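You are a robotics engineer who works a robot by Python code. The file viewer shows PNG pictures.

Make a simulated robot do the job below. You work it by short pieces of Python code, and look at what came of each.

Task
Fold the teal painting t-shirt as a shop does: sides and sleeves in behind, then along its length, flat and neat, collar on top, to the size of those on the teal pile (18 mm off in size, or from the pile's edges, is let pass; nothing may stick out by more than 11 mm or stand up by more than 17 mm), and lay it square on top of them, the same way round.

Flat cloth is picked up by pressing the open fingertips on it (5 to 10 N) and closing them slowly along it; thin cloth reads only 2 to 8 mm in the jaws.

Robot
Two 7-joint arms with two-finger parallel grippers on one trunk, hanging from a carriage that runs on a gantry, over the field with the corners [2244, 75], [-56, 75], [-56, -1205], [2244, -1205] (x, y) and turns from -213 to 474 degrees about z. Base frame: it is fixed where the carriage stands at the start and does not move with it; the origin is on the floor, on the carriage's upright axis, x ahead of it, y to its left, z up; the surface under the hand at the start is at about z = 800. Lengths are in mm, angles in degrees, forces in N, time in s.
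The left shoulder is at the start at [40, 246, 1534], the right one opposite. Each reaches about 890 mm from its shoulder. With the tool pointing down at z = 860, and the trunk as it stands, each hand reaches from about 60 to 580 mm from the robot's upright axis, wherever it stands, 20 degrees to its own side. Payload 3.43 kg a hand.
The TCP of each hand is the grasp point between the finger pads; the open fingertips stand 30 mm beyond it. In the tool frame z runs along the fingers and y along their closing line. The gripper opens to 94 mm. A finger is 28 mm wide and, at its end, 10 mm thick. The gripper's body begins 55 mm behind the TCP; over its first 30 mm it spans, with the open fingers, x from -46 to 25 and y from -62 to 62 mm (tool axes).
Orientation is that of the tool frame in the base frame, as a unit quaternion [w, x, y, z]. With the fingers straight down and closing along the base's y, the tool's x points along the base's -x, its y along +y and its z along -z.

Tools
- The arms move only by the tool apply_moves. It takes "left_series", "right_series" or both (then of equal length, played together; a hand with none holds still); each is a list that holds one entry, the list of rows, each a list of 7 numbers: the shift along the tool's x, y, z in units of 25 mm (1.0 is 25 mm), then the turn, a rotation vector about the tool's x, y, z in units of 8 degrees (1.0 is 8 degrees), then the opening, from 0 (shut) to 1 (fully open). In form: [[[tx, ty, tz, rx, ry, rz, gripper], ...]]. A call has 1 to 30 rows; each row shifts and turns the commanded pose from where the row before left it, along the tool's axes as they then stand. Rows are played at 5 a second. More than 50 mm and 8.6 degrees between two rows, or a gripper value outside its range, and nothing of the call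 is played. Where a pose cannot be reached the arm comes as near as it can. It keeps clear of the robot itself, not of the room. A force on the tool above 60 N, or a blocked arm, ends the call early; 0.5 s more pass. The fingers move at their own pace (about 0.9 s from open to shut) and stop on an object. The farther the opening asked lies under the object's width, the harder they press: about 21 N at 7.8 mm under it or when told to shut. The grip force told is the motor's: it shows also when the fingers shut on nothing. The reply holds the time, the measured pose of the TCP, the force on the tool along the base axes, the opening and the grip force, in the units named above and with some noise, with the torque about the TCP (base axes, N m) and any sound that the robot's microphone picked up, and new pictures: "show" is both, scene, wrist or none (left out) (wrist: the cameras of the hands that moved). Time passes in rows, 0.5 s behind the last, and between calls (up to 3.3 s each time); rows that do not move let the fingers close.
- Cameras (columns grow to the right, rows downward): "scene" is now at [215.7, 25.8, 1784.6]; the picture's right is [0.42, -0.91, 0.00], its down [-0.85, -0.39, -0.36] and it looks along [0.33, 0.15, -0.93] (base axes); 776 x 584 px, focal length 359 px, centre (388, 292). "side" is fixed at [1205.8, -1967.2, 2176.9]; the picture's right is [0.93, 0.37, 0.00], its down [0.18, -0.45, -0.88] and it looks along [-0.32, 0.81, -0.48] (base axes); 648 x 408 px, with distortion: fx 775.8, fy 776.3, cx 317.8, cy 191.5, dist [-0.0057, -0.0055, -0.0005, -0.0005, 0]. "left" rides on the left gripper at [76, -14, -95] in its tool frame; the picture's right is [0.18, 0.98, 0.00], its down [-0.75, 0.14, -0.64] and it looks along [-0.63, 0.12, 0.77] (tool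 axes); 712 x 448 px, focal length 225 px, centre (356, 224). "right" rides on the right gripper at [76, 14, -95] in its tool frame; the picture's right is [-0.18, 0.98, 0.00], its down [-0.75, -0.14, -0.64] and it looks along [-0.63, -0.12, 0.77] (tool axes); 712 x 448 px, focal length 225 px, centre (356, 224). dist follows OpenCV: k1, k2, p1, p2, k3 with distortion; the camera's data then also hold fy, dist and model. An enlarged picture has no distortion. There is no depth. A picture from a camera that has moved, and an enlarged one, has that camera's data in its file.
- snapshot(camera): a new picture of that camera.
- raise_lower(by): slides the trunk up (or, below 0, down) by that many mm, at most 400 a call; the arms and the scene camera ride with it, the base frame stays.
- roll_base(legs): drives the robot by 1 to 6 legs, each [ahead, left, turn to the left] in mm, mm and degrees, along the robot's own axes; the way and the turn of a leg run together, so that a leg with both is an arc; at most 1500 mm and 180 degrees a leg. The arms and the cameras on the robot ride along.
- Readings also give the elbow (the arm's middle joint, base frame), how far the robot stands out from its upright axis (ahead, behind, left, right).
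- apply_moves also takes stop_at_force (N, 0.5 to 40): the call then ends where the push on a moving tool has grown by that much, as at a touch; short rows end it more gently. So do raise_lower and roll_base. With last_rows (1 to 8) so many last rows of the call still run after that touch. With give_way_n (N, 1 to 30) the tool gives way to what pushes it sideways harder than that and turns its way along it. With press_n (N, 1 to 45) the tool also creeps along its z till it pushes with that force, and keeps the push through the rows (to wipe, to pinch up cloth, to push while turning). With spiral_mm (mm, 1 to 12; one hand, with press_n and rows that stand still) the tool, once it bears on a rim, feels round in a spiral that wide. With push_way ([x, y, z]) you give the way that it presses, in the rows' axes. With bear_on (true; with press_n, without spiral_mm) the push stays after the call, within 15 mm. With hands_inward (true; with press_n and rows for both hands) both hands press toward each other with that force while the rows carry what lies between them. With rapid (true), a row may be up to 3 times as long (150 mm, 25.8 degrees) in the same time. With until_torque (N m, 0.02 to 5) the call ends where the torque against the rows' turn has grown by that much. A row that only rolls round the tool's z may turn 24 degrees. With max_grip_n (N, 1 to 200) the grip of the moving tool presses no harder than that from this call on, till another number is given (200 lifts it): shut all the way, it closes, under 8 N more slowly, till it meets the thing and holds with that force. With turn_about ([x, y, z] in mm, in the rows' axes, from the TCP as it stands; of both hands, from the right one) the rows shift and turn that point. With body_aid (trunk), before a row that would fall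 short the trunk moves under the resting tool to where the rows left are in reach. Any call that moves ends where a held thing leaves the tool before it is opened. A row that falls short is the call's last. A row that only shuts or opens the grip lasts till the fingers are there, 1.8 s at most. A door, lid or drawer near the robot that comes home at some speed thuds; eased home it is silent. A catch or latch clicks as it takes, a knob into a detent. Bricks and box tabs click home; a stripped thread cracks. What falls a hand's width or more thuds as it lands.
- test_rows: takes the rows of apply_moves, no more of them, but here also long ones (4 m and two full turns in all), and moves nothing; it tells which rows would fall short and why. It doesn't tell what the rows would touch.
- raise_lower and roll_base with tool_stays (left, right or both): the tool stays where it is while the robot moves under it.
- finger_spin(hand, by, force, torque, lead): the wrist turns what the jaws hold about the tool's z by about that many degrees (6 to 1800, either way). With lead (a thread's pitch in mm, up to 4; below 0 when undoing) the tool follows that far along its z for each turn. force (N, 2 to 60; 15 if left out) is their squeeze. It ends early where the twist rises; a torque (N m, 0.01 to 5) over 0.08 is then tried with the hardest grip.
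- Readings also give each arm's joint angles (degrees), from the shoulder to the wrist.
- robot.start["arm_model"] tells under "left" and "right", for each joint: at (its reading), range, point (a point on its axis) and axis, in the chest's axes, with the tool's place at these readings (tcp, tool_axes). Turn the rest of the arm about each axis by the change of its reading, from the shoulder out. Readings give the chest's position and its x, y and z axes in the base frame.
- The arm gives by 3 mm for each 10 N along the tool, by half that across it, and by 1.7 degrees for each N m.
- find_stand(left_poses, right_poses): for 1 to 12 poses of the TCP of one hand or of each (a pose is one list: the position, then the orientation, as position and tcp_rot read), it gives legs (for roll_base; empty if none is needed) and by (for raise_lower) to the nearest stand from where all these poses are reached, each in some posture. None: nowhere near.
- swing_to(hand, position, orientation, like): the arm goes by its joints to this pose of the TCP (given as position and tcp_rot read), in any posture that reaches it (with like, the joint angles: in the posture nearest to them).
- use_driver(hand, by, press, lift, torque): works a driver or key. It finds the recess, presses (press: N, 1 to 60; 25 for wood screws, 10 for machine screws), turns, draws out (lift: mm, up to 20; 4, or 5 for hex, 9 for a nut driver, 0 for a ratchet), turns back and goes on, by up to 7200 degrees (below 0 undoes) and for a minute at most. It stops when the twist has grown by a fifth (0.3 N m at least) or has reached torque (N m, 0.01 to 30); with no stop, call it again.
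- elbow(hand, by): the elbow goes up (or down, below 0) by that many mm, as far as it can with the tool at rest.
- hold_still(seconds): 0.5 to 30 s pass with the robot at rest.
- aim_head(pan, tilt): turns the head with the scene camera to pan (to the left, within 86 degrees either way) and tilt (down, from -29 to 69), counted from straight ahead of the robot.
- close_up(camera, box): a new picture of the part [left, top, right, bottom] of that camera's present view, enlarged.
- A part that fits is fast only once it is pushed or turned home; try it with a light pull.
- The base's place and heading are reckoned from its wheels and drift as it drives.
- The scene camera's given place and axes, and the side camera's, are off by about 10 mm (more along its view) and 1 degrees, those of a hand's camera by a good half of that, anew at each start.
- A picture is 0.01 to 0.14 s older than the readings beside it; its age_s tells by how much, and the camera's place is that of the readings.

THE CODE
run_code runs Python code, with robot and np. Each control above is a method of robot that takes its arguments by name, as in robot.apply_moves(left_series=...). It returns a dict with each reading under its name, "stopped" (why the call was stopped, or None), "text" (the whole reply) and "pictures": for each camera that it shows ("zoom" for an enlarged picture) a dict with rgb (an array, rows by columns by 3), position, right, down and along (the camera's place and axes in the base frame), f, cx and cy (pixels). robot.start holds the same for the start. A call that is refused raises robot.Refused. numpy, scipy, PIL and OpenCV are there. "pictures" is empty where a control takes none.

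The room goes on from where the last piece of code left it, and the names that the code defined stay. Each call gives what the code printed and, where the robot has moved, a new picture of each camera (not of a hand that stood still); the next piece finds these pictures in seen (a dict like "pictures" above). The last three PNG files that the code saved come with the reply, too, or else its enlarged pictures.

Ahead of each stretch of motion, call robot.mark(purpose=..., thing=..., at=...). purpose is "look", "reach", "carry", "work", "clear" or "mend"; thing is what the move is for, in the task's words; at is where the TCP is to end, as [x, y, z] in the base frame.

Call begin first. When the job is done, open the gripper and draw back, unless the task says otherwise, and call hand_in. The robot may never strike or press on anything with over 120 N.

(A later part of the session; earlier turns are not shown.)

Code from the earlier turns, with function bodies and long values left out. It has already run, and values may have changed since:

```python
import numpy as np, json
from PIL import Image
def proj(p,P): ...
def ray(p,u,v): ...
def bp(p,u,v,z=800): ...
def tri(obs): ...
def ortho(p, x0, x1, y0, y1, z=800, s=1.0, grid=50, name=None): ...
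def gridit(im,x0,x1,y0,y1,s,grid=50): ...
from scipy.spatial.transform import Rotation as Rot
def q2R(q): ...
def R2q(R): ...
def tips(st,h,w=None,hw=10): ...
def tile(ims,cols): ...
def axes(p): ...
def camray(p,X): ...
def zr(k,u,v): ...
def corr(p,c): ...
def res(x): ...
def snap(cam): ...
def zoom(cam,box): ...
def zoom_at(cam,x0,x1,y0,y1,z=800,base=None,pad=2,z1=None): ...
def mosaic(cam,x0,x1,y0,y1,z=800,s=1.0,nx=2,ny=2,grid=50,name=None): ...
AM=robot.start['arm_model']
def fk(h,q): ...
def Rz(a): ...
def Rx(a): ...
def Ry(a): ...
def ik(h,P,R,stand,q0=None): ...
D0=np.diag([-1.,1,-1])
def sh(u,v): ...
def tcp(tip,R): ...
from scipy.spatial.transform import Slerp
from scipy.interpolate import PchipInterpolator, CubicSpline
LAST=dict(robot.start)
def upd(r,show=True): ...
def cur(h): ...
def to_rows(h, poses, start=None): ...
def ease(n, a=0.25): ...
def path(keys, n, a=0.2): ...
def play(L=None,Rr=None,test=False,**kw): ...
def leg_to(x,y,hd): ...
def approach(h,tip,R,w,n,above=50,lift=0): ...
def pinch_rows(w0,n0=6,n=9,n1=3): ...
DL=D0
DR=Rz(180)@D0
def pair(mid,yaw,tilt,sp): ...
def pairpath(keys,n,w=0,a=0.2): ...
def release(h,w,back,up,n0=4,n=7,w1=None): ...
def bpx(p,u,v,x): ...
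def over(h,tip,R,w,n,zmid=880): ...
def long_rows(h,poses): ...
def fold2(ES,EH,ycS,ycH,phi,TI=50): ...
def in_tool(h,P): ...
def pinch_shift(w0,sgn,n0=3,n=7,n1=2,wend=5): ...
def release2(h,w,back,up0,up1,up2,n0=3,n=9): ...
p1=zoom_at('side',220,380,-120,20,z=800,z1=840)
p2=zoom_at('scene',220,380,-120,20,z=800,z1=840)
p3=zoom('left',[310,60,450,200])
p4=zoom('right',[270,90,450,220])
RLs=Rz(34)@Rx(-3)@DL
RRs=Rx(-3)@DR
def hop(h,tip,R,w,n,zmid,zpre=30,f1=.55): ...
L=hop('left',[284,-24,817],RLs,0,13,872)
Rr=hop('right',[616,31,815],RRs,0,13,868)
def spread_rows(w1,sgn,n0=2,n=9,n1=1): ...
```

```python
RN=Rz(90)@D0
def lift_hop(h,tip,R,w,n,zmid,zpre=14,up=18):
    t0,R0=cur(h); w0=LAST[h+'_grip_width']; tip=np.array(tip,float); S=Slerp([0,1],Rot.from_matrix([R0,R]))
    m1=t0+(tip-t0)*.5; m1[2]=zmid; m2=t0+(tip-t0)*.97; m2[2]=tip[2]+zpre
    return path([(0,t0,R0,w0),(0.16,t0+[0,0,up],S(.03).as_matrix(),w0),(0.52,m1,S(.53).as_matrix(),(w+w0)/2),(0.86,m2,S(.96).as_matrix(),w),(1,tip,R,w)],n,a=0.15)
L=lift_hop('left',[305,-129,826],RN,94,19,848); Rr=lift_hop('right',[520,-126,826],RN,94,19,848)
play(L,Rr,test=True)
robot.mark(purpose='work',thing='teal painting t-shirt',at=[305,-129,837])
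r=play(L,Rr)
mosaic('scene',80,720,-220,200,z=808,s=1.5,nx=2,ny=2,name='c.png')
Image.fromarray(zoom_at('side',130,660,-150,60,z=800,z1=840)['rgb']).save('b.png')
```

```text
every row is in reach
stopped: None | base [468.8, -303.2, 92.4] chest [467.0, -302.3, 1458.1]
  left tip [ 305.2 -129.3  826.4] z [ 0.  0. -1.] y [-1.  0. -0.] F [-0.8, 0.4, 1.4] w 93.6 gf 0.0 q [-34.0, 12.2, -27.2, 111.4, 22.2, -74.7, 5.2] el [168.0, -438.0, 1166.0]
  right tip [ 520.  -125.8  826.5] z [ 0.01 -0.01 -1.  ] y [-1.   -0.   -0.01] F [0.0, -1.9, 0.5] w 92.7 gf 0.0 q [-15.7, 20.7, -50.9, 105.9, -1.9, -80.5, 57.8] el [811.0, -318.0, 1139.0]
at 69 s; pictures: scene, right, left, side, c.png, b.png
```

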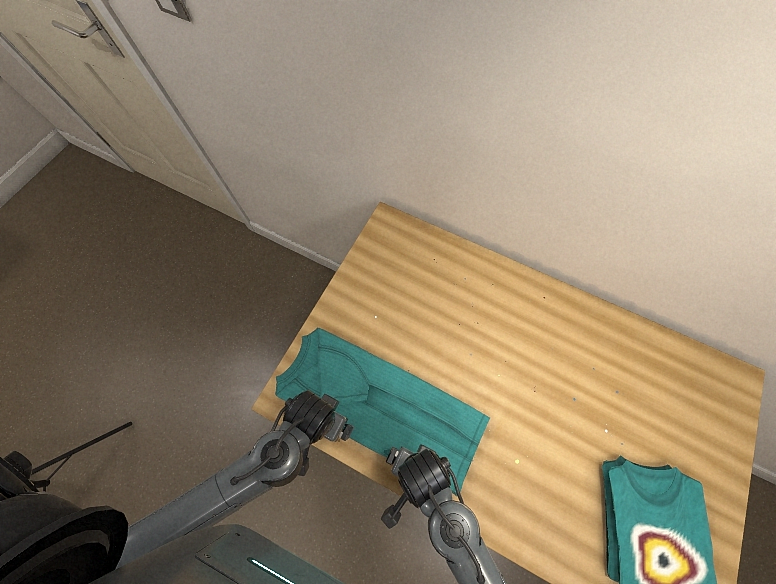

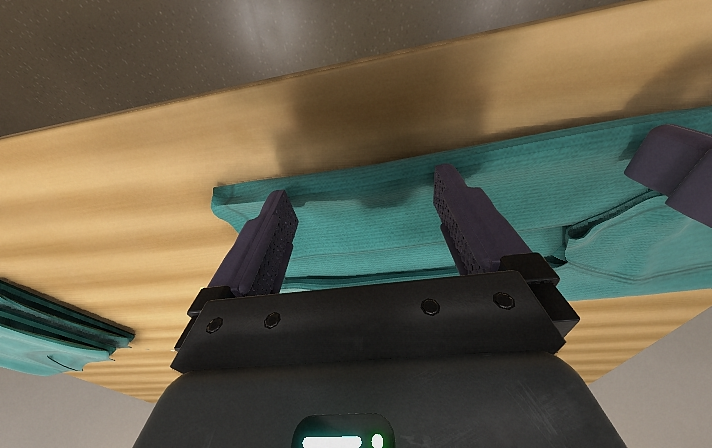

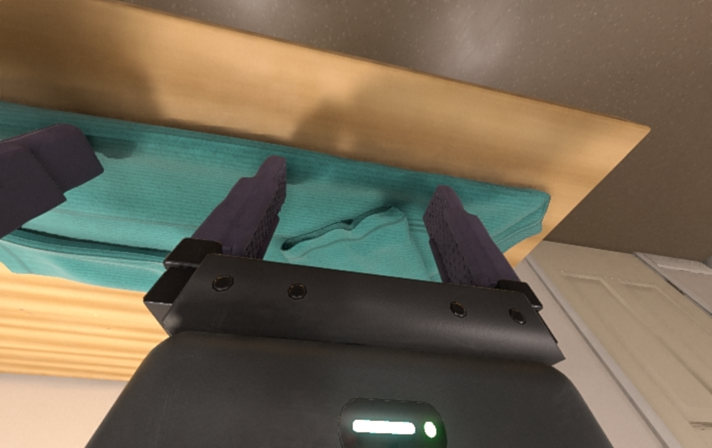

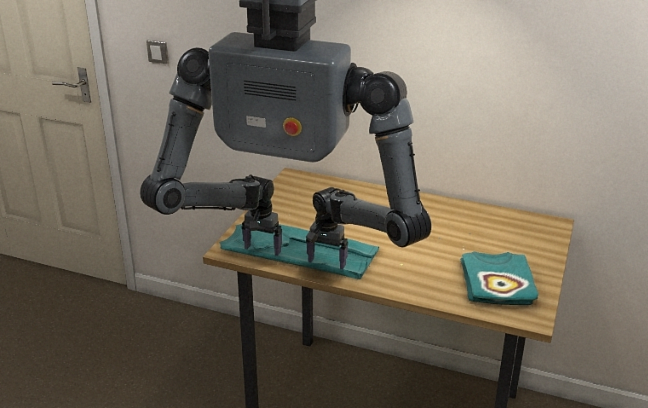

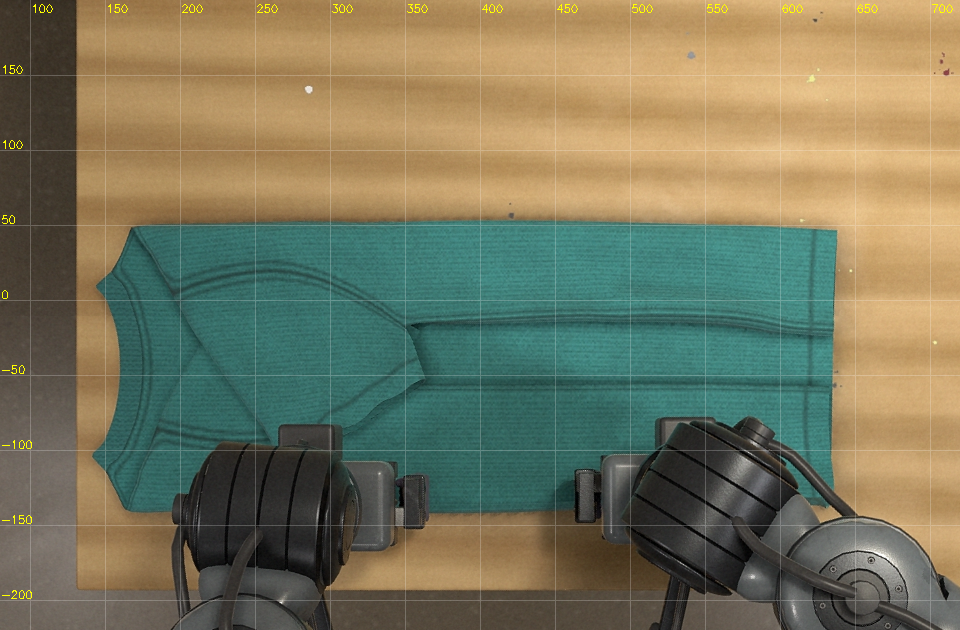

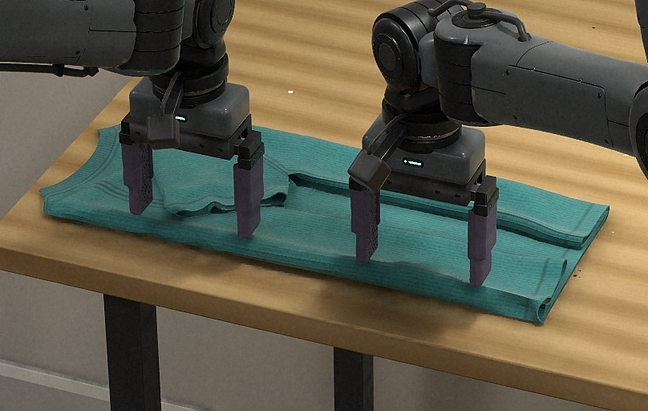

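```python
robot.mark(purpose='work',thing='teal painting t-shirt',at=[305,-129,837])
tl,_=cur('left'); tr,_=cur('right')
r=play([(tl+[0,-1*s,-14*s],RN,94) for s in ease(4,.3)],[(tr+[0,-1*s,-14*s],RN,94) for s in ease(4,.3)])
rows=[[0,0,0,0,0,0,1]]*4
r=upd(robot.apply_moves(left_series=[rows],right_series=[rows],press_n=9))
mosaic('scene',80,720,-220,200,z=808,s=1.5,nx=2,ny=2,name='c.png')
Image.fromarray(zoom_at('side',130,400,-150,60,z=800,z1=840)['rgb']).save('a.png')
Image.fromarray(zoom_at('side',390,660,-150,60,z=800,z1=840)['rgb']).save('b.png')
```

```text
stopped: None | base [468.8, -303.3, 92.4] chest [467.1, -302.3, 1458.1]
  left tip [ 304.7 -130.5  811.9] z [ 0. -0. -1.] y [-1.  0. -0.] F [0.1, 0.5, 1.1] w 93.6 gf 0.1 q [-34.1, 10.5, -25.7, 108.7, 20.5, -72.5, 4.9] el [177.0, -439.0, 1164.0]
  right tip [ 520.3 -127.   812. ] z [ 0.  0. -1.] y [-1.    0.01 -0.  ] F [-0.2, 0.2, 1.1] w 92.7 gf 0.0 q [-15.1, 20.8, -52.0, 103.3, -1.1, -77.8, 58.4] el [811.0, -315.0, 1139.0]
stopped: None | base [468.8, -303.3, 92.4] chest [467.1, -302.4, 1458.2]
  left tip [ 304.8 -130.1  805.7] z [ 0.  0. -1.] y [-1.  0. -0.] F [-1.5, 0.7, 4.3] w 93.6 gf 0.1 q [-33.9, 9.9, -25.1, 107.4, 19.9, -71.6, 4.8] el [181.0, -438.0, 1164.0]
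  right tip [ 520.1 -126.8  805.6] z [ 0.  0. -1.] y [-1.    0.01  0.  ] F [0.3, -0.6, 5.1] w 92.7 gf 0.0 q [-14.8, 20.6, -52.2, 102.0, -0.9, -76.8, 58.4] el [810.0, -314.0, 1138.0]
at 71 s; pictures: scene, right, left, side, c.png, a.png, b.png
```

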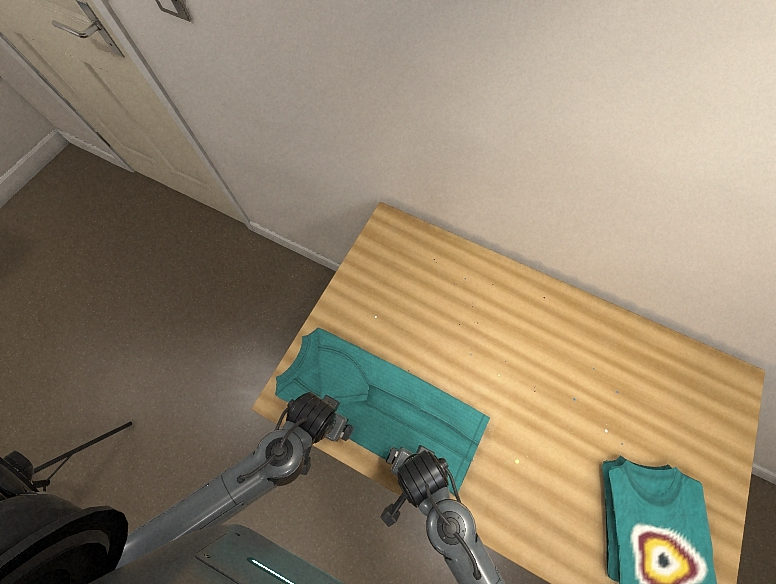

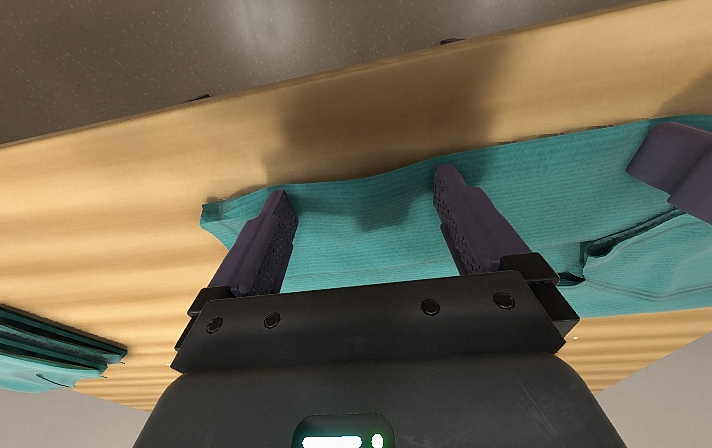

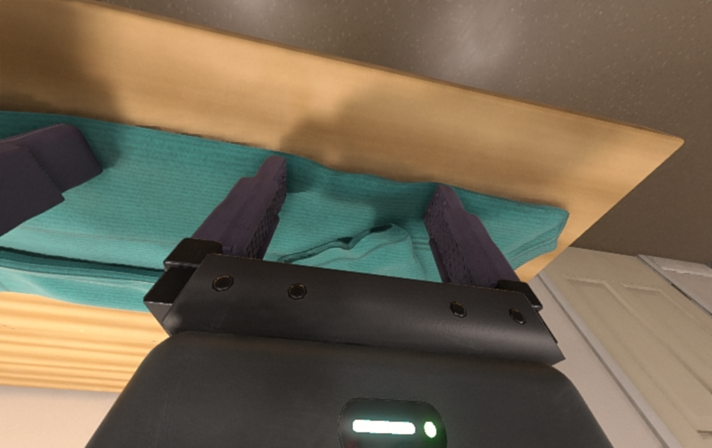

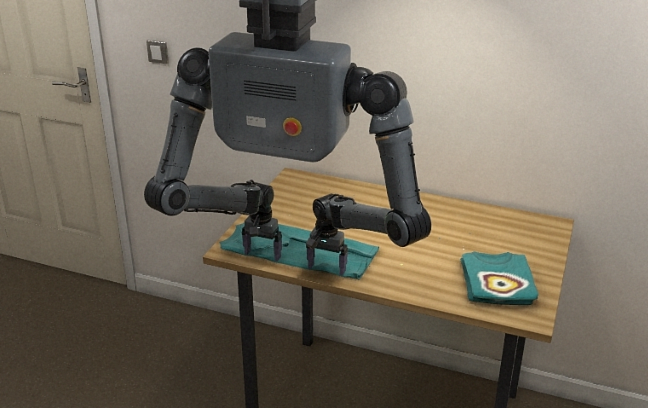

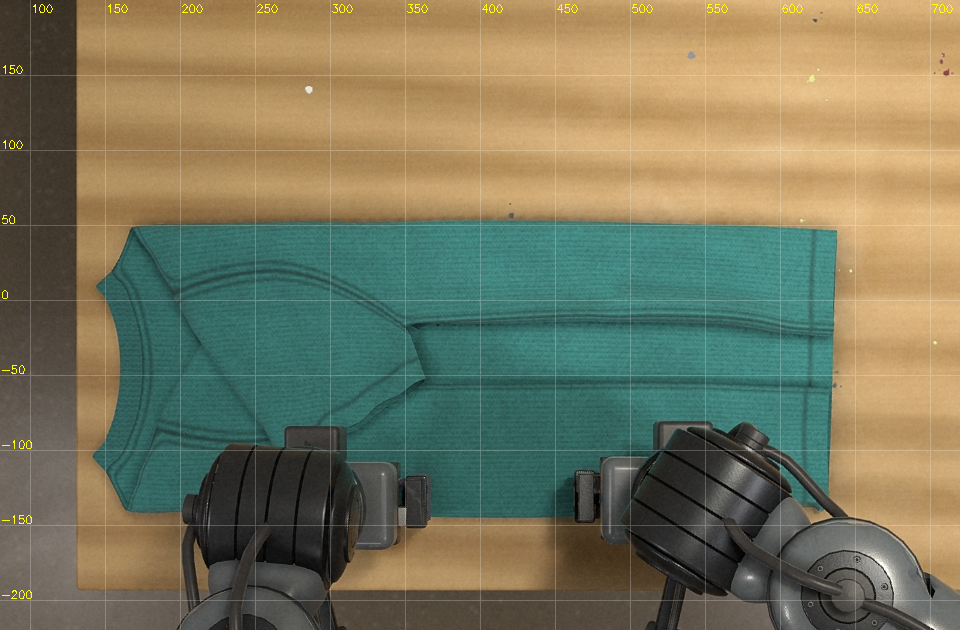

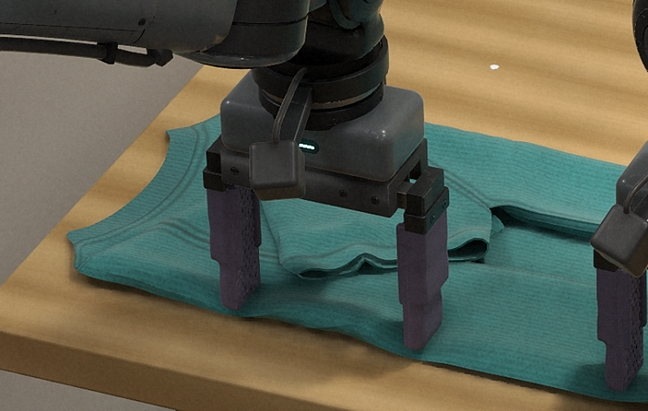

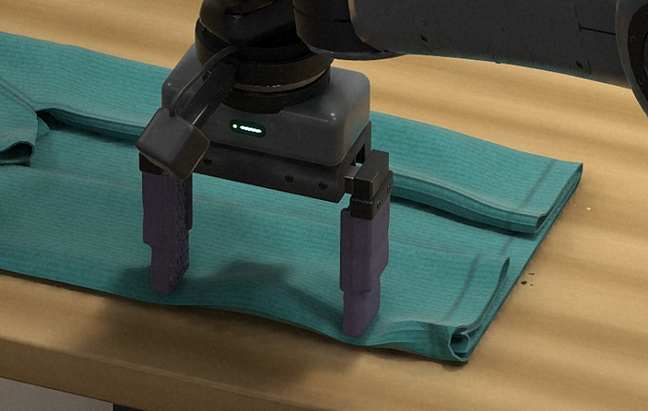

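```python
robot.mark(purpose='work',thing='teal painting t-shirt',at=[237,-130,836])
s_=np.r_[0,ease(9,.3)]
rows=[[0,0,0,0,0,0,1]]*2+[[0,float(68*d/25),0,0,0,0,1] for d in np.diff(s_)]
r=upd(robot.apply_moves(left_series=[rows],right_series=[rows],press_n=9))
mosaic('scene',30,670,-220,200,z=805,s=1.5,nx=2,ny=2,name='c.png')
Image.fromarray(zoom_at('side',50,320,-150,60,z=770,z1=840)['rgb']).save('a.png')
Image.fromarray(zoom_at('side',320,600,-150,60,z=800,z1=840)['rgb']).save('b.png')
```

```text
stopped: None | base [468.8, -303.2, 92.4] chest [467.5, -302.1, 1458.2]
  left tip [ 239.4 -129.3  804.3] z [ 0.  0. -1.] y [-1.  0. -0.] F [4.3, 0.9, 9.2] w 93.3 gf 0.1 q [-38.6, 3.2, -6.8, 109.2, 4.9, -70.2, 0.2] el [212.0, -459.0, 1174.0]
  right tip [ 453.3 -125.7  804.5] z [ 0.  0. -1.] y [-1.    0.01 -0.  ] F [4.2, -0.1, 10.6] w 92.7 gf 0.1 q [-7.7, 13.4, -61.4, 94.6, 3.8, -79.2, 61.1] el [765.0, -281.0, 1123.0]
at 75 s; pictures: scene, right, left, side, c.png, a.png, b.png
```

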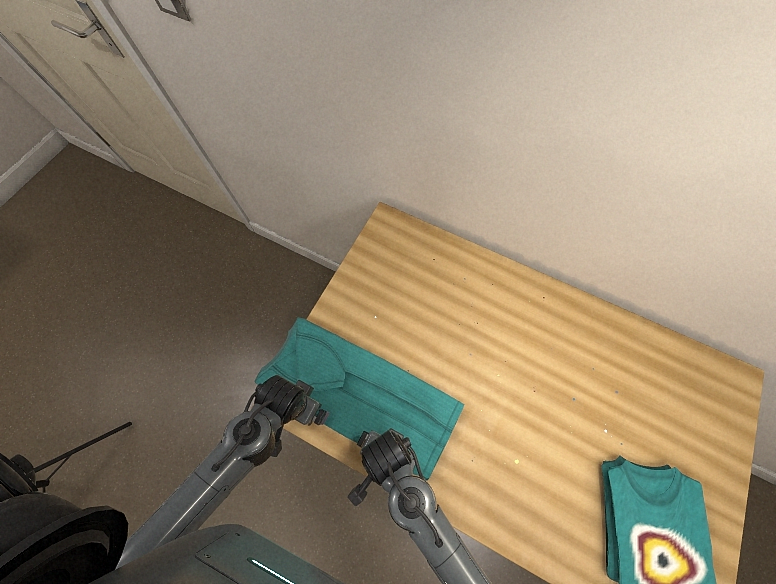

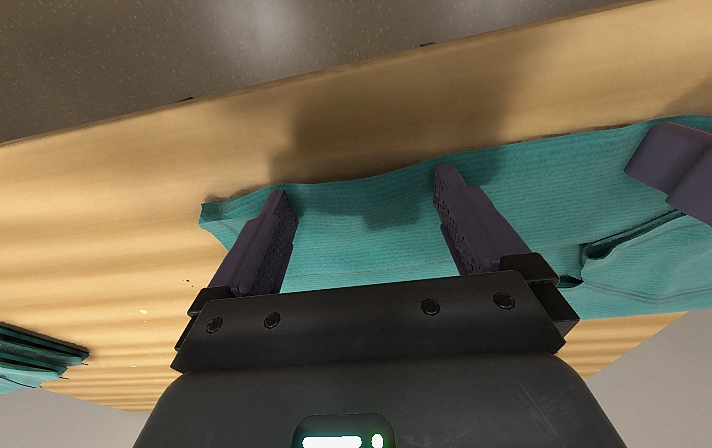

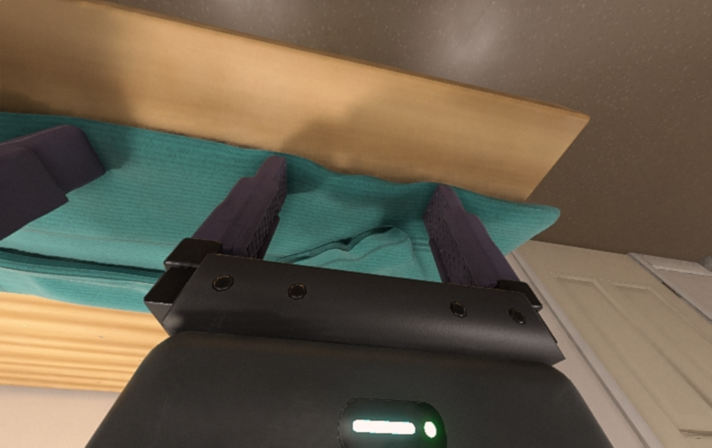

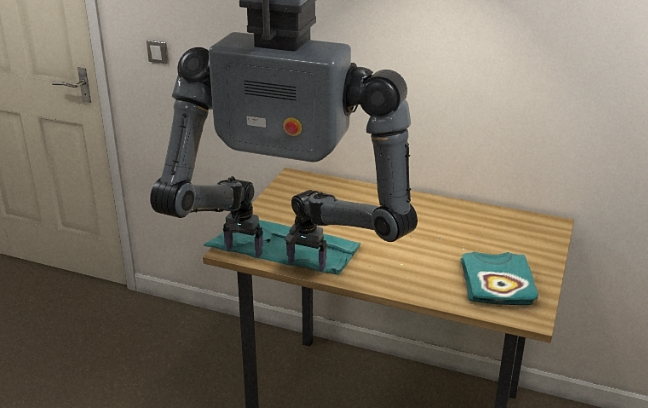

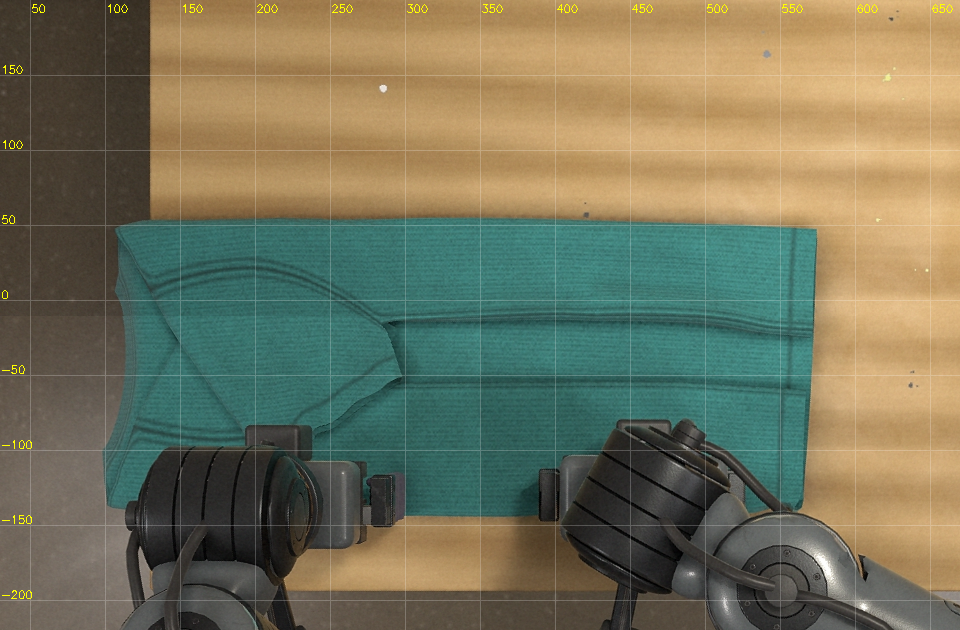

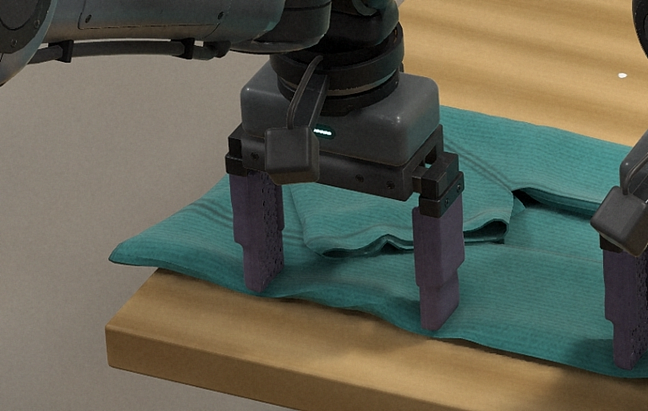

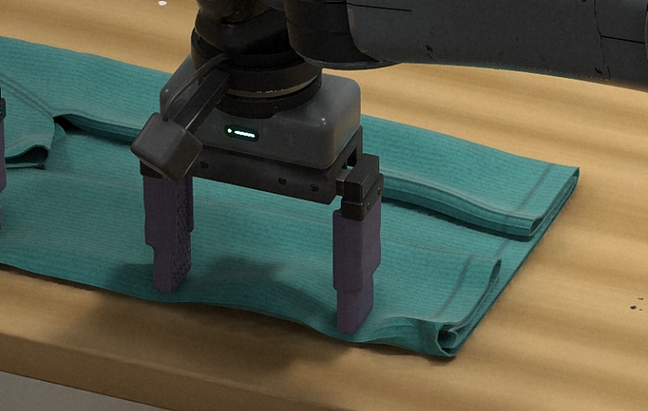

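```python
AL=Rz(-90)@D0; AR=Rz(90)@D0      # closing along x, cameras outward
def Rt(R0,tilt,yaw=0): return Rz(yaw)@Ry(-tilt)@R0   # tilt>0: fingers point ahead
print(Rt(AL,90)[:,2],Rt(AL,90)[:,0])
nat={'left':[10,10,-20,80,0,-70,-90],'right':[10,10,-20,80,0,-70,-90]}
for stand in [(-30,-45,0,1400),(10,-45,0,1440),(-50,-45,0,1370)]:
    print(stand)
    for h,R0,y in(('left',AL,28),('right',AR,-120)):
        q=nat[h]
        for tip,tl in (([545,y,805],0),([470,y,960],12),([330,y,1020],35),([190,y,950],62),([115,y,818],80),([85,y,790],90),([122,y,803],90),([220,y,930],45),([300,y,1000],10)):
            R=Rt(R0,tl); q,e,el=ik(h,tcp(tip,R),R,stand,q); print(' ',h,np.round(tip),tl,q.round(0),round(e,1),el.round(0))
cP=np.array([np.cos(np.radians(109)),np.sin(np.radians(109))]); lP=np.array([-cP[1],cP[0]])
PC=np.array([1020.7,3.9])  # pile centre
for back,zc in((70,1534),(120,1500),(20,1534)):
    b=PC-cP*back; stand=(b[0],b[1],109,zc); print(stand)
    for h,R0,s in(('left',AL,74),('right',AR,-74)):
        q=nat[h]
        for a,z,tl in ((-110,1075,0),(-20,980,-25),(50,900,-45),(80,855,-55),(80,850,-70),(135,880,-70)):
            R=Rt(R0,tl,109); tip=[*(PC+cP*a+lP*s),z]; q,e,el=ik(h,tcp(tip,R),R,stand,q); print(' ',h,a,z,tl,q.round(0),round(e,1),el.round(0))
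```

```text
.   63. 1090.]
  left [ 85  28 790] 90 [  -2.  -21. -145.   10.  -73. -113.  140.] 87.5 [ -29.   63. 1092.]
  left [122  28 803] 90 [   1.  -21. -145.   11.  -77. -113.  142.] 81.3 [  -9.   63. 1090.]
  left [220  28 930] 45 [  22.   28.  -88.  124.  -76. -113.   73.] 0.0 [ 127.  333. 1109.]
  left [ 300   28 1000] 10 [  -9.    1.  -27.  129.  -21. -113.  -44.] 0.0 [ -17.  191. 1061.]
  right [ 545 -120  805] 0 [ 33. -11. -14.  42.   4. -77. -76.] 0.0 [ 216. -221. 1138.]
  right [ 470 -120  960] 12 [  13.   -0.  -25.   99.   -0. -100.  -64.] 0.0 [ 112. -275. 1076.]
  right [ 330 -120 1020] 35 [ 11.  31. -54. 135. -26. -97.  -5.] 0.0 [  86. -443. 1105.]
  right [ 190 -120  950] 62 [  63.    7. -145.  125.  -12. -113.   65.] 51.4 [ 298. -318. 1221.]
  right [ 115 -120  818] 80 [   1.  -21. -145.   14.  -82. -113.  145.] 77.4 [ -12. -153. 1090.]
  right [  85 -120  790] 90 [  -3.  -21. -145.    9.  -74. -113.  141.] 87.3 [ -30. -153. 1092.]
  right [ 122 -120  803] 90 [   1.  -21. -145.   10.  -77. -113.  143.] 81.2 [ -11. -153. 1090.]
  right [ 220 -120  930] 45 [  22.   28.  -88.  125.  -77. -113.   74.] 0.0 [ 127. -425. 1110.]
  right [ 300 -120 1000] 10 [  83.   21. -105.  126.  -82.  -25.  105.] 0.0 [ 333. -385. 1351.]
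(10, -45, 0, 1440)
  left [545  28 805] 0 [ 26. -10. -16.  46.   5. -74. -76.] 0.0 [ 224.  134. 1155.]
  left [470  28 960] 12 [  6.   3. -29. 102.   1. -95. -61.] 0.0 [ 115.  205. 1106.]
  left [ 330   28 1020] 35 [ 20.  36. -70. 133. -34. -96.  18.] 0.0 [ 158.  376. 1169.]
  left [190  28 950] 62 [  53.    5. -145.  116.  -18. -113.   71.] 60.6 [ 307.  215. 1217.]
  left [115  28 818] 80 [  -3.  -21. -145.   13.  -82. -113.  145.] 59.5 [   8.   63. 1132.]
  left [ 85  28 790] 90 [  -6.  -21. -145.   10.  -69. -113.  136.] 94.0 [  -7.   63. 1134.]
  left [122  28 803] 90 [  -3.  -21. -145.   11.  -72. -113.  138.] 82.8 [  11.   63. 1132.]
  left [220  28 930] 45 [  31.   24. -109.  119.  -65. -113.   81.] 0.0 [ 208.  311. 1159.]
  left [ 300   28 1000] 10 [  76.   18. -109.  126.  -82.  -34.  109.] 0.0 [ 369.  280. 1353.]
  right [ 545 -120  805] 0 [ 26. -10. -16.  46.   5. -74. -76.] 0.0 [ 224. -225. 1155.]
  right [ 470 -120  960] 12 [  6.   3. -29. 102.   1. -95. -62.] 0.0 [ 114. -295. 1106.]
  right [ 330 -120 1020] 35 [ 20.  36. -70. 133. -34. -95.  18.] 0.0 [ 157. -467. 1170.]
  right [ 190 -120  950] 62 [  53.    6. -145.  117.  -18. -113.   71.] 60.8 [ 307. -306. 1217.]
  right [ 115 -120  818] 80 [  -3.  -21. -145.   12.  -82. -113.  145.] 59.5 [   7. -153. 1132.]
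  right [  85 -120  790] 90 [  -6.  -21. -145.    9.  -69. -113.  137.] 93.8 [  -8. -153. 1135.]
  right [ 122 -120  803] 90 [  -3.  -21. -145.   10.  -72. -113.  139.] 82.7 [  10. -153. 1132.]
  right [ 220 -120  930] 45 [  31.   24. -109.  119.  -65. -113.   81.] 0.0 [ 208. -403. 1160.]
  right [ 300 -120 1000] 10 [  76.   19. -109.  126.  -82.  -34.  109.] 0.0 [ 369. -372. 1352.]
(-50, -45, 0, 1370)
  left [545  28 805] 0 [ 36. -11. -14.  42.   4. -80. -76.] 0.0 [ 210.  129. 1121.]
  left [470  28 960] 12 [  17.   -2.  -24.   98.   -1. -103.  -65.] 0.0 [ 115.  175. 1055.]
  left [ 330   28 1020] 35 [   8.   25.  -47.  135.  -22. -100.  -17.] 0.0 [  57.  323. 1060.]
  left [190  28 950] 62 [  68.    8. -145.  130.   -6. -113.   59.] 47.9 [ 295.  232. 1222.]
  left [115  28 818] 80 [  35.   -4. -145.   81.  -37. -113.   92.] 108.4 [ 164.  159. 1081.]
  left [ 85  28 790] 90 [  -1.  -21. -145.    9.  -77. -113.  143.] 95.8 [ -40.   63. 1060.]
  left [122  28 803] 90 [   3.  -21. -145.   10.  -81. -113.  146.] 92.7 [ -19.   63. 1059.]
  left [220  28 930] 45 [  19.   30.  -80.  129.  -74. -111.   63.] 0.0 [  98.  342. 1080.]
  left [ 300   28 1000] 10 [  -2.    8.  -35.  130.   -0. -113.  -54.] 16.8 [   6.  232. 1032.]
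  right [ 545 -120  805] 0 [ 36. -11. -13.  42.   4. -80. -76.] 0.0 [ 210. -220. 1120.]
  right [ 470 -120  960] 12 [  17.   -2.  -24.   98.   -1. -103.  -66.] 0.0 [ 115. -265. 1055.]
  right [ 330 -120 1020] 35 [   8.   25.  -46.  136.  -22. -100.  -17.] 0.0 [  55. -414. 1060.]
  right [ 190 -120  950] 62 [  68.    9. -145.  130.   -7. -113.   60.] 47.8 [ 295. -324. 1222.]
  right [ 115 -120  818] 80 [  36.   -4. -145.   81.  -37. -113.   93.] 108.9 [ 165. -251. 1081.]
  right [  85 -120  790] 90 [  -1.  -21. -145.    9.  -77. -113.  144.] 95.6 [ -41. -153. 1061.]
  right [ 122 -120  803] 90 [   3.  -21. -145.   10.  -81. -113.  146.] 92.5 [ -20. -153. 1059.]
  right [ 220 -120  930] 45 [  19.   30.  -80.  130.  -74. -111.   64.] 0.0 [  98. -433. 1080.]
  right [ 300 -120 1000] 10 [  -2.    8.  -34.  130.   -0. -113.  -55.] 16.7 [   5. -322. 1032.]
(np.float64(1043.489770812001), np.float64(-62.28630029195218), 109, 1534)
  left -110 1075 0 [ -16.   35.  -82.  138.  -44. -106.   36.] 0.0 [ 661. -231. 1249.]
  left -20 980 -25 [ -42.    0.  -24.  119.  -25. -105.  -43.] 0.0 [ 874. -294. 1262.]
  left 50 900 -45 [ -18.  -11.  -13.   84.   -9. -113.  -65.] 0.0 [ 889. -153. 1210.]
  left 80 855 -55 [  -2.  -13.   -7.   56.   -6. -110.  -70.] 0.0 [ 866.  -60. 1204.]
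  left 80 850 -70 [  22.  -14.    1.   10.   -0. -102.  -76.] 3.9 [ 826.   66. 1241.]
  left 135 880 -70 [  27.  -14.    2.   10.   -0. -107.  -76.] 5.3 [ 818.   91. 1256.]
  right -110 1075 0 [ -16.   35.  -82.  138.  -44. -106.   36.] 0.0 [1448.   40. 1249.]
  right -20 980 -25 [ -42.    0.  -24.  119.  -25. -105.  -43.] 0.0 [1320. -140. 1262.]
  right 50 900 -45 [ -18.  -11.  -13.   84.  -10. -113.  -65.] 0.0 [1221.  -39. 1210.]
  right 80 855 -55 [  -2.  -13.   -7.   56.   -6. -110.  -70.] 0.0 [1182.   49. 1204.]
  right 80 850 -70 [  22.  -14.    1.   10.   -0. -102.  -76.] 4.0 [1135.  173. 1241.]
  right 135 880 -70 [  27.  -14.    2.   10.   -0. -107.  -76.] 5.4 [1127.  198. 1256.]
(np.float64(1059.7681785348589), np.float64(-109.56222907191801), 109, 1500)
  left -110 1075 0 [ -52.    9.  -35.  142.  -82. -113.   21.] 9.3 [ 863. -399. 1272.]
  left -20 980 -25 [ -33.    4.  -31.  122.   -1. -113.  -57.] 0.9 [ 859. -307. 1201.]
  left 50 900 -45 [ -13.  -10.  -16.   84.    0. -113.  -72.] 31.9 [ 893. -176. 1170.]
  left 80 855 -55 [   4.  -13.   -8.   53.    0. -113.  -75.] 13.5 [ 874.  -72. 1175.]
  left 80 850 -70 [  27.  -14.    2.   11.    0. -107.  -76.] 0.3 [ 835.   42. 1221.]
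  left 135 880 -70 [  32.  -14.    3.   10.   -0. -112.  -75.] 6.2 [ 826.   66. 1239.]
  right -110 1075 0 [ -52.    9.  -35.  142.  -82. -113.   21.] 9.4 [1393. -217. 1272.]
  right -20 980 -25 [ -33.    4.  -31.  122.   -1. -113.  -57.] 0.8 [1340. -142. 1201.]
  right 50 900 -45 [ -13.  -10.  -16.   84.   -0. -113.  -72.] 31.9 [1232.  -59. 1170.]
  right 80 855 -55 [   4.  -13.   -8.   53.    0. -113.  -74.] 13.4 [1183.   35. 1175.]
  right 80 850 -70 [  27.  -14.    2.   11.    0. -107.  -76.] 0.4 [1143.  148. 1221.]
  right 135 880 -70 [  32.  -14.    3.   10.   -0. -112.  -75.] 6.3 [1136.  173. 1239.]
(np.float64(1027.211363089143), np.float64(-15.010371511986337), 109, 1534)
  left -110 1075 0 [ -10.   33.  -95.  135.  -47. -109.   50.] 0.0 [ 651. -163. 1238.]
  left -20 980 -25 [ -47.    5.  -26.  121.  -30. -100.  -34.] 0.0 [ 839. -279. 1282.]
  left 50 900 -45 [ -26.  -11.  -12.   89.  -18. -111.  -59.] 0.0 [ 887. -144. 1222.]
  left 80 855 -55 [ -10.  -13.   -7.   64.  -11. -110.  -66.] 0.0 [ 865.  -59. 1204.]
  left 80 850 -70 [   5.  -14.   -2.   35.   -5. -110.  -71.] 0.0 [ 840.   27. 1210.]
  left 135 880 -70 [  18.  -16.  -15.   20.   40. -113. -111.] 0.0 [ 837.   96. 1236.]
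  right -110 1075 0 [ -10.   33.  -95.  135.  -47. -109.   50.] 0.0 [1415.  100. 1238.]
  right -20 980 -25 [ -47.    5.  -26.  121.  -30. -100.  -34.] 0.0 [1338. -107. 1282.]
  right 50 900 -45 [ -26.  -11.  -12.   89.  -18. -111.  -59.] 0.0 [1218.  -30. 1222.]
  right 80 855 -55 [ -10.  -13.   -7.   64.  -11. -110.  -66.] 0.0 [1182.   51. 1204.]
  right 80 850 -70 [   5.  -14.   -2.   35.   -5. -110.  -71.] 0.0 [1148.  133. 1210.]
  right 135 880 -70 [  18.  -16.  -15.   20.   40. -113. -110.] 0.0 [1109.  190. 1236.]
at 75 s; pictures: none, as the robot has not moved
```

```python
s=snap('scene'); print('black leg tip',bp(s,131,424,0).round(0),bp(s,36,480,0).round(0))
Image.fromarray(zoom('scene',[0,380,200,530])['rgb']).save('a.png')
for stand in [(-45,-45,0,1400),(-20,-45,0,1420)]:
    print(stand); h,R0,y='left',AL,28; q=nat[h]
    K=[(0,[545,y,805],0),(1,[490,y,915],20),(2,[330,y,985],50),(3,[190,y,935],70),(4,[115,y,818],84),(5,[85,y,790],90),(6,[122,y,803],90),(7,[190,y,900],62),(8,[290,y,960],35)]
    P=PchipInterpolator([k[0] for k in K],[k[1]+[k[2]] for k in K])
    for s_ in np.arange(0,8.01,.25):
        v=P(s_); R=Rt(R0,v[3]); q,e,el=ik(h,tcp(v[:3],R),R,stand,q)
        if s_%1==0: print(' ',v.round(0),q.round(0),round(e,1),el.round(0))
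```

```text
black leg tip [-576. -581.    0.] [-778. -932.    0.]
(-45, -45, 0, 1400)
  [545.  28. 805.   0.] [ 38. -12. -13.  34.   3. -73. -76.] 0.0 [ 223.  126. 1158.]
  [490.  28. 915.  20.] [ 14.   3. -30.  92.   1. -85. -61.] 0.0 [ 102.  206. 1077.]
  [330.  28. 985.  50.] [  56.   32. -106.  127.  -34.  -95.   47.] 0.0 [ 239.  358. 1222.]
  [190.  28. 935.  70.] [  61.    5. -145.  117.  -18. -113.   71.] 67.7 [ 278.  214. 1211.]
  [115.  28. 818.  84.] [   2.  -21. -145.   13.  -82. -113.  145.] 77.0 [ -19.   63. 1089.]
  [ 85.  28. 790.  90.] [  -1.  -21. -145.   10.  -75. -113.  141.] 82.9 [ -36.   63. 1091.]
  [122.  28. 803.  90.] [   3.  -21. -145.   11.  -78. -113.  143.] 76.5 [ -16.   63. 1089.]
  [190.  28. 900.  62.] [  56.    5. -145.  114.  -17. -113.   71.] 27.1 [ 263.  216. 1190.]
  [290.  28. 960.  35.] [ 21.  35. -69. 129. -43. -92.  26.] 0.0 [ 112.  370. 1128.]
(-20, -45, 0, 1420)
  [545.  28. 805.   0.] [ 32. -11. -14.  40.   4. -74. -76.] 0.0 [ 223.  130. 1156.]
  [490.  28. 915.  20.] [ 10.   6. -33.  94.   3. -83. -60.] 0.0 [ 108.  218. 1092.]
  [330.  28. 985.  50.] [  57.   29. -113.  126.  -34.  -98.   54.] 0.0 [ 274.  341. 1242.]
  [190.  28. 935.  70.] [  56.    4. -145.  112.  -21. -113.   74.] 75.8 [ 285.  208. 1207.]
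  [115.  28. 818.  84.] [  -0.  -21. -145.   12.  -82. -113.  146.] 70.5 [  -8.   63. 1110.]
  [ 85.  28. 790.  90.] [  -3.  -21. -145.   10.  -72. -113.  138.] 85.6 [ -23.   63. 1112.]
  [122.  28. 803.  90.] [   0.  -21. -145.   11.  -75. -113.  141.] 76.9 [  -4.   63. 1110.]
  [190.  28. 900.  62.] [  51.    4. -145.  110.  -21. -113.   75.] 33.7 [ 269.  210. 1189.]
  [290.  28. 960.  35.] [ 28.  35. -82. 128. -44. -92.  37.] 0.0 [ 164.  373. 1164.]
at 75 s; pictures: a.png
```

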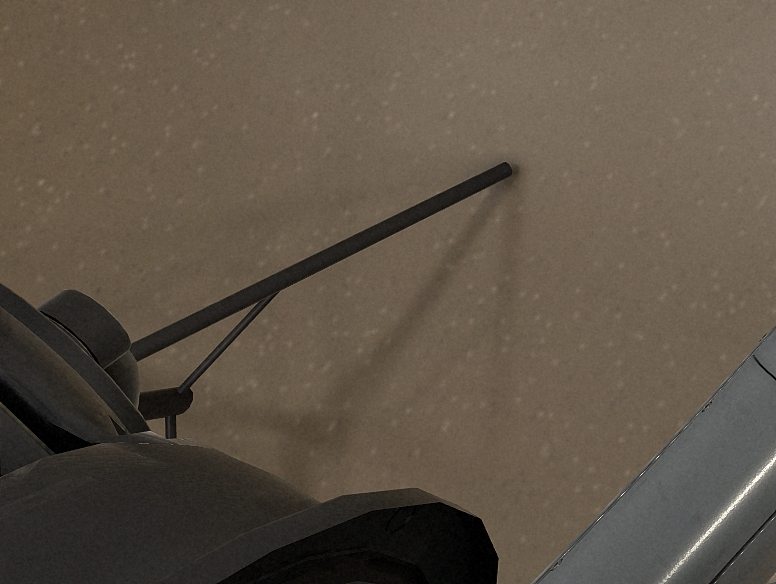

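```python
rng=np.random.default_rng(0)
def sols(h,tip,R,stand,n=14):
    out=[]; rg=np.array(AM[h]['range'])
    for i in range(n):
        q,e,el=ik(h,tcp(tip,R),R,stand,rng.uniform(rg[:,0],rg[:,1]))
        if e<1 and all(np.abs(q-o[0]).max()>25 for o in out): out.append((q,el))
    return out
stand=(-45,-45,0,1400)
for tip,tl in (([330,28,985],50),([190,28,935],70),([115,28,818],60),([115,28,818],84),([122,28,803],90)):
    print(tip,tl)
    for q,el in sols('left',tip,Rt(AL,tl),stand): print('   ',q.round(0),el.round(0))
```

```text
[330, 28, 985] 50
    [ -10.   13.  -61.  124.   77.  -44. -114.] [ -48.  250. 1066.]
    [ 38.  31. -83. 125. -69. -99.  63.] [ 187.  347. 1160.]
    [ -41.  -21.  -30.  127.   36.  -31. -132.] [-187.   65. 1147.]
    [  59.   32. -111.  127.  -26.  -95.   43.] [ 249.  356. 1235.]
[190, 28, 935] 70
    [ -64.  -12.  -23.  115.    9.   18. -111.] [-289.  122. 1230.]
[115, 28, 818] 60
    [ -60.  -11.  -20.   98.   13.   22. -104.] [-278.  128. 1210.]
    [-29.  18. -74.  89.  73.  -1. -72.] [-158.  276. 1106.]
    [-46.   9. -48.  94.  49.  13. -84.] [-234.  232. 1150.]
[115, 28, 818] 84
    [-29.   2. -63.  56.  82.  34. -51.] [-158.  187. 1096.]
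    [ -50.  -18.   -0.   74.  -22.   57. -122.] [-231.   98. 1168.]
    [-44.  -3. -34.  70.  43.  53. -78.] [-218.  163. 1138.]
[122, 28, 803] 90
    [-26. -13. -38.  34.  82.  61. -38.] [-127.  108. 1096.]
    [-37.  -9. -28.  57.  44.  66. -73.] [-185.  135. 1119.]
    [ -42.  -12.  -11.   63.   -0.   68. -107.] [-205.  124. 1136.]
at 75 s; pictures: none, as the robot has not moved
```

```python
def rel(a,l,z):
    x,y,hd=LAST['robot x, y, heading']; return Rz(hd)@np.array([a,l,0])+[x,y,z]
hd=LAST['robot x, y, heading'][2]
def rise(h,tip,R,w,n,up=22):
    t0,R0=cur(h); w0=LAST[h+'_grip_width']; S=Slerp([0,1],Rot.from_matrix([R0,R]))
    return path([(0,t0,R0,w0),(0.18,t0+[0,0,up],S(.02).as_matrix(),w0),(1,tip,R,w)],n,a=0.2)
L=rise('left',rel(380,130,925),Rz(hd-50)@D0,60,13); Rr=rise('right',rel(380,-100,925),Rz(hd+50)@D0,60,13)
play(L,Rr,test=True)
robot.mark(purpose='clear',thing='teal painting t-shirt',at=[float(v) for v in tcp(L[-1][0],L[-1][1])])
r=play(L,Rr)
mosaic('scene',30,670,-220,200,z=805,s=1.5,nx=2,ny=2,name='c.png')
Image.fromarray(zoom_at('side',50,600,-150,60,z=770,z1=840)['rgb']).save('a.png')
robot.mark(purpose='reach',thing='teal painting t-shirt',at=[548,28,836])
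lg=leg_to(-32,-45,0); print(lg)
r=upd(robot.roll_base(legs=[lg]))
```

```text
every row is in reach
stopped: None | base [468.8, -303.3, 92.4] chest [467.0, -302.4, 1458.1]
  left tip [320.1  71.1 920.7] z [ 0.   -0.01 -1.  ] y [-0.67  0.74 -0.01] F [-1.2, -0.8, -0.4] w 59.8 gf 0.1 q [-5.9, -0.8, -14.0, 104.0, -12.4, -99.2, -23.6] el [232.0, -276.0, 1118.0]
  right tip [551.3  79.4 921.8] z [-0.01 -0.   -1.  ] y [-0.61 -0.79  0.01] F [-0.2, -1.2, 0.3] w 59.5 gf 0.1 q [-4.5, -4.2, -13.1, 101.7, -29.6, -99.5, -8.1] el [680.0, -250.0, 1119.0]
[-178.96757859265006, 603.547713140504, -92.4]
stopped: None | base [-35.1, -47.7, 0.6] chest [-37.1, -49.6, 1458.1]
  left tip [339.4  89.1 920.6] z [-0.01 -0.   -1.  ] y [ 0.75  0.66 -0.01] F [0.4, 1.1, 0.3] w 59.8 gf 0.2 q [-6.0, -0.7, -14.0, 104.1, -12.4, -99.1, -23.5] el [-6.0, 185.0, 1118.0]
  right tip [ 342.8 -142.6  921.8] z [ 0.  0. -1.] y [-0.78  0.63  0.  ] F [-0.5, 0.2, 1.0] w 59.5 gf 0.1 q [-4.5, -4.0, -13.2, 101.7, -29.6, -99.4, -7.9] el [10.0, -264.0, 1119.0]
at 82 s; pictures: scene, right, left, side, c.png, a.png
```

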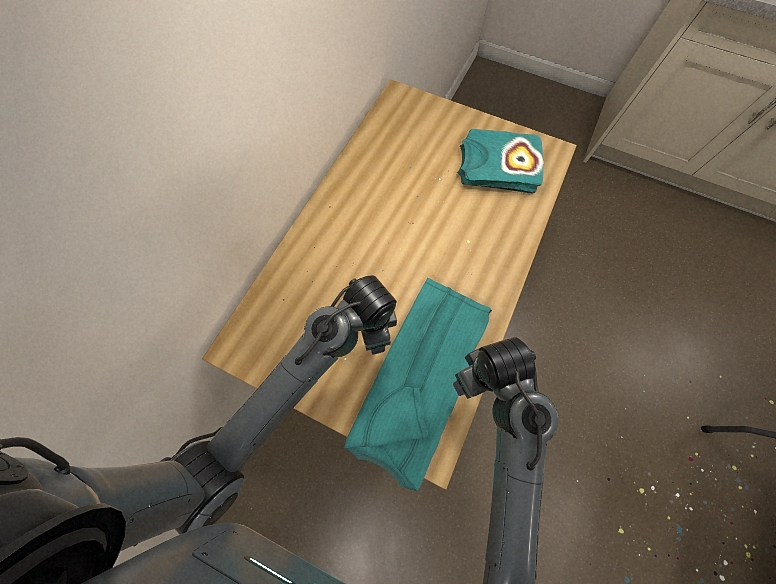

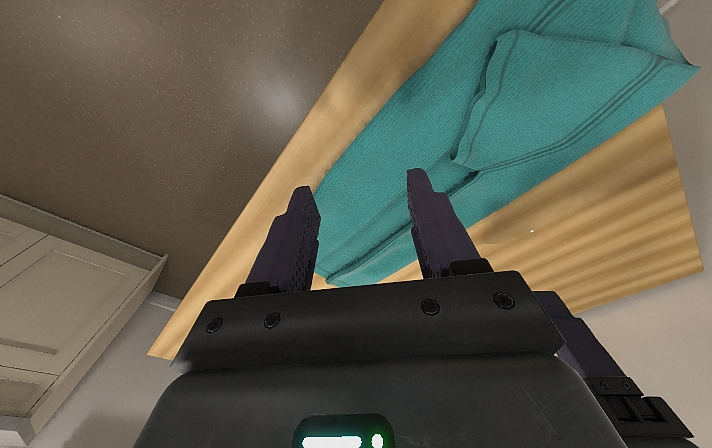

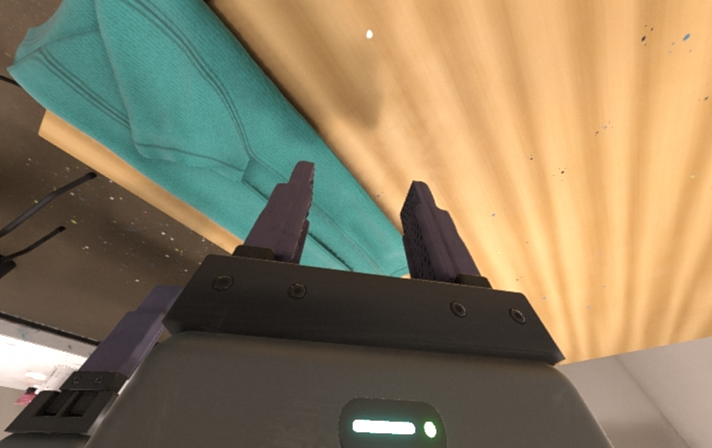

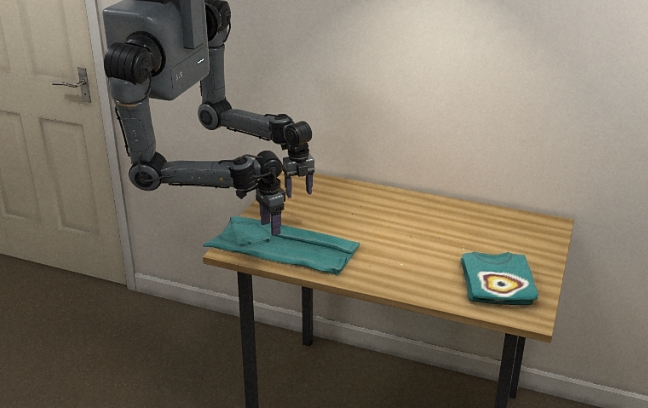

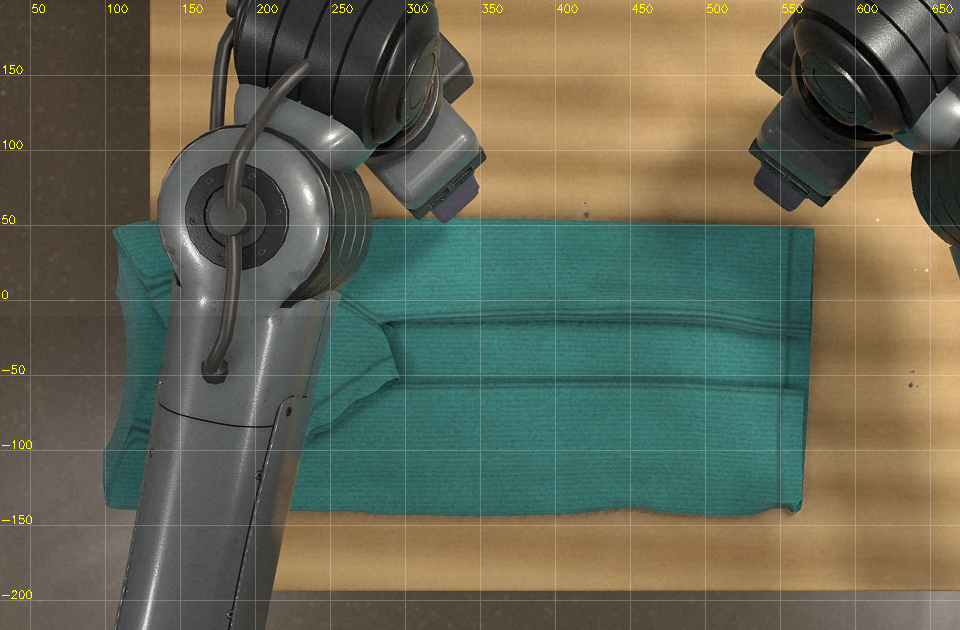

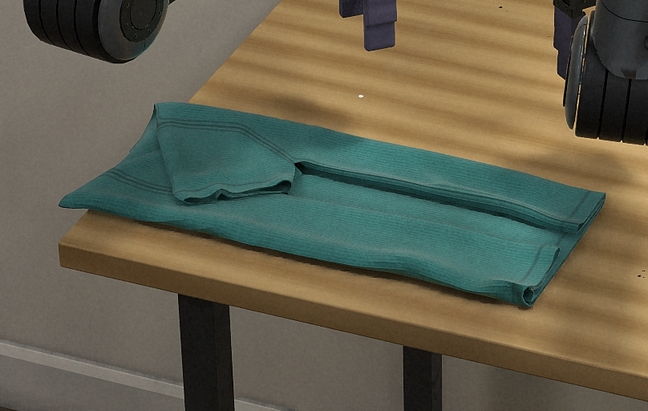

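```python
r=upd(robot.raise_lower(by=-58))
mosaic('scene',30,670,-220,200,z=802,s=1.5,nx=2,ny=2,name='c.png')
ps=zoom_at('scene',50,200,-170,80,z=760,z1=820); Image.fromarray(ps['rgb']).save('a.png')
pd_=zoom_at('side',50,200,-170,80,z=760,z1=820); Image.fromarray(pd_['rgb']).save('b.png')
```

```text
stopped: None | base [-35.2, -47.5, 0.6] chest [-37.2, -49.4, 1400.7]
  left tip [339.2  89.2 863. ] z [-0.01 -0.   -1.  ] y [ 0.75  0.66 -0.01] F [-0.7, 1.1, 2.1] w 59.8 gf 0.0 q [-6.0, -0.7, -14.0, 104.0, -12.6, -99.1, -23.3] el [-6.0, 185.0, 1061.0]
  right tip [ 342.4 -142.4  864.1] z [-0.    0.01 -1.  ] y [-0.78  0.63  0.01] F [0.2, 1.2, 1.7] w 59.5 gf 0.0 q [-4.6, -4.0, -13.2, 101.7, -29.6, -99.4, -7.9] el [10.0, -264.0, 1062.0]
at 83 s; pictures: scene, right, left, side, c.png, a.png, b.png
```

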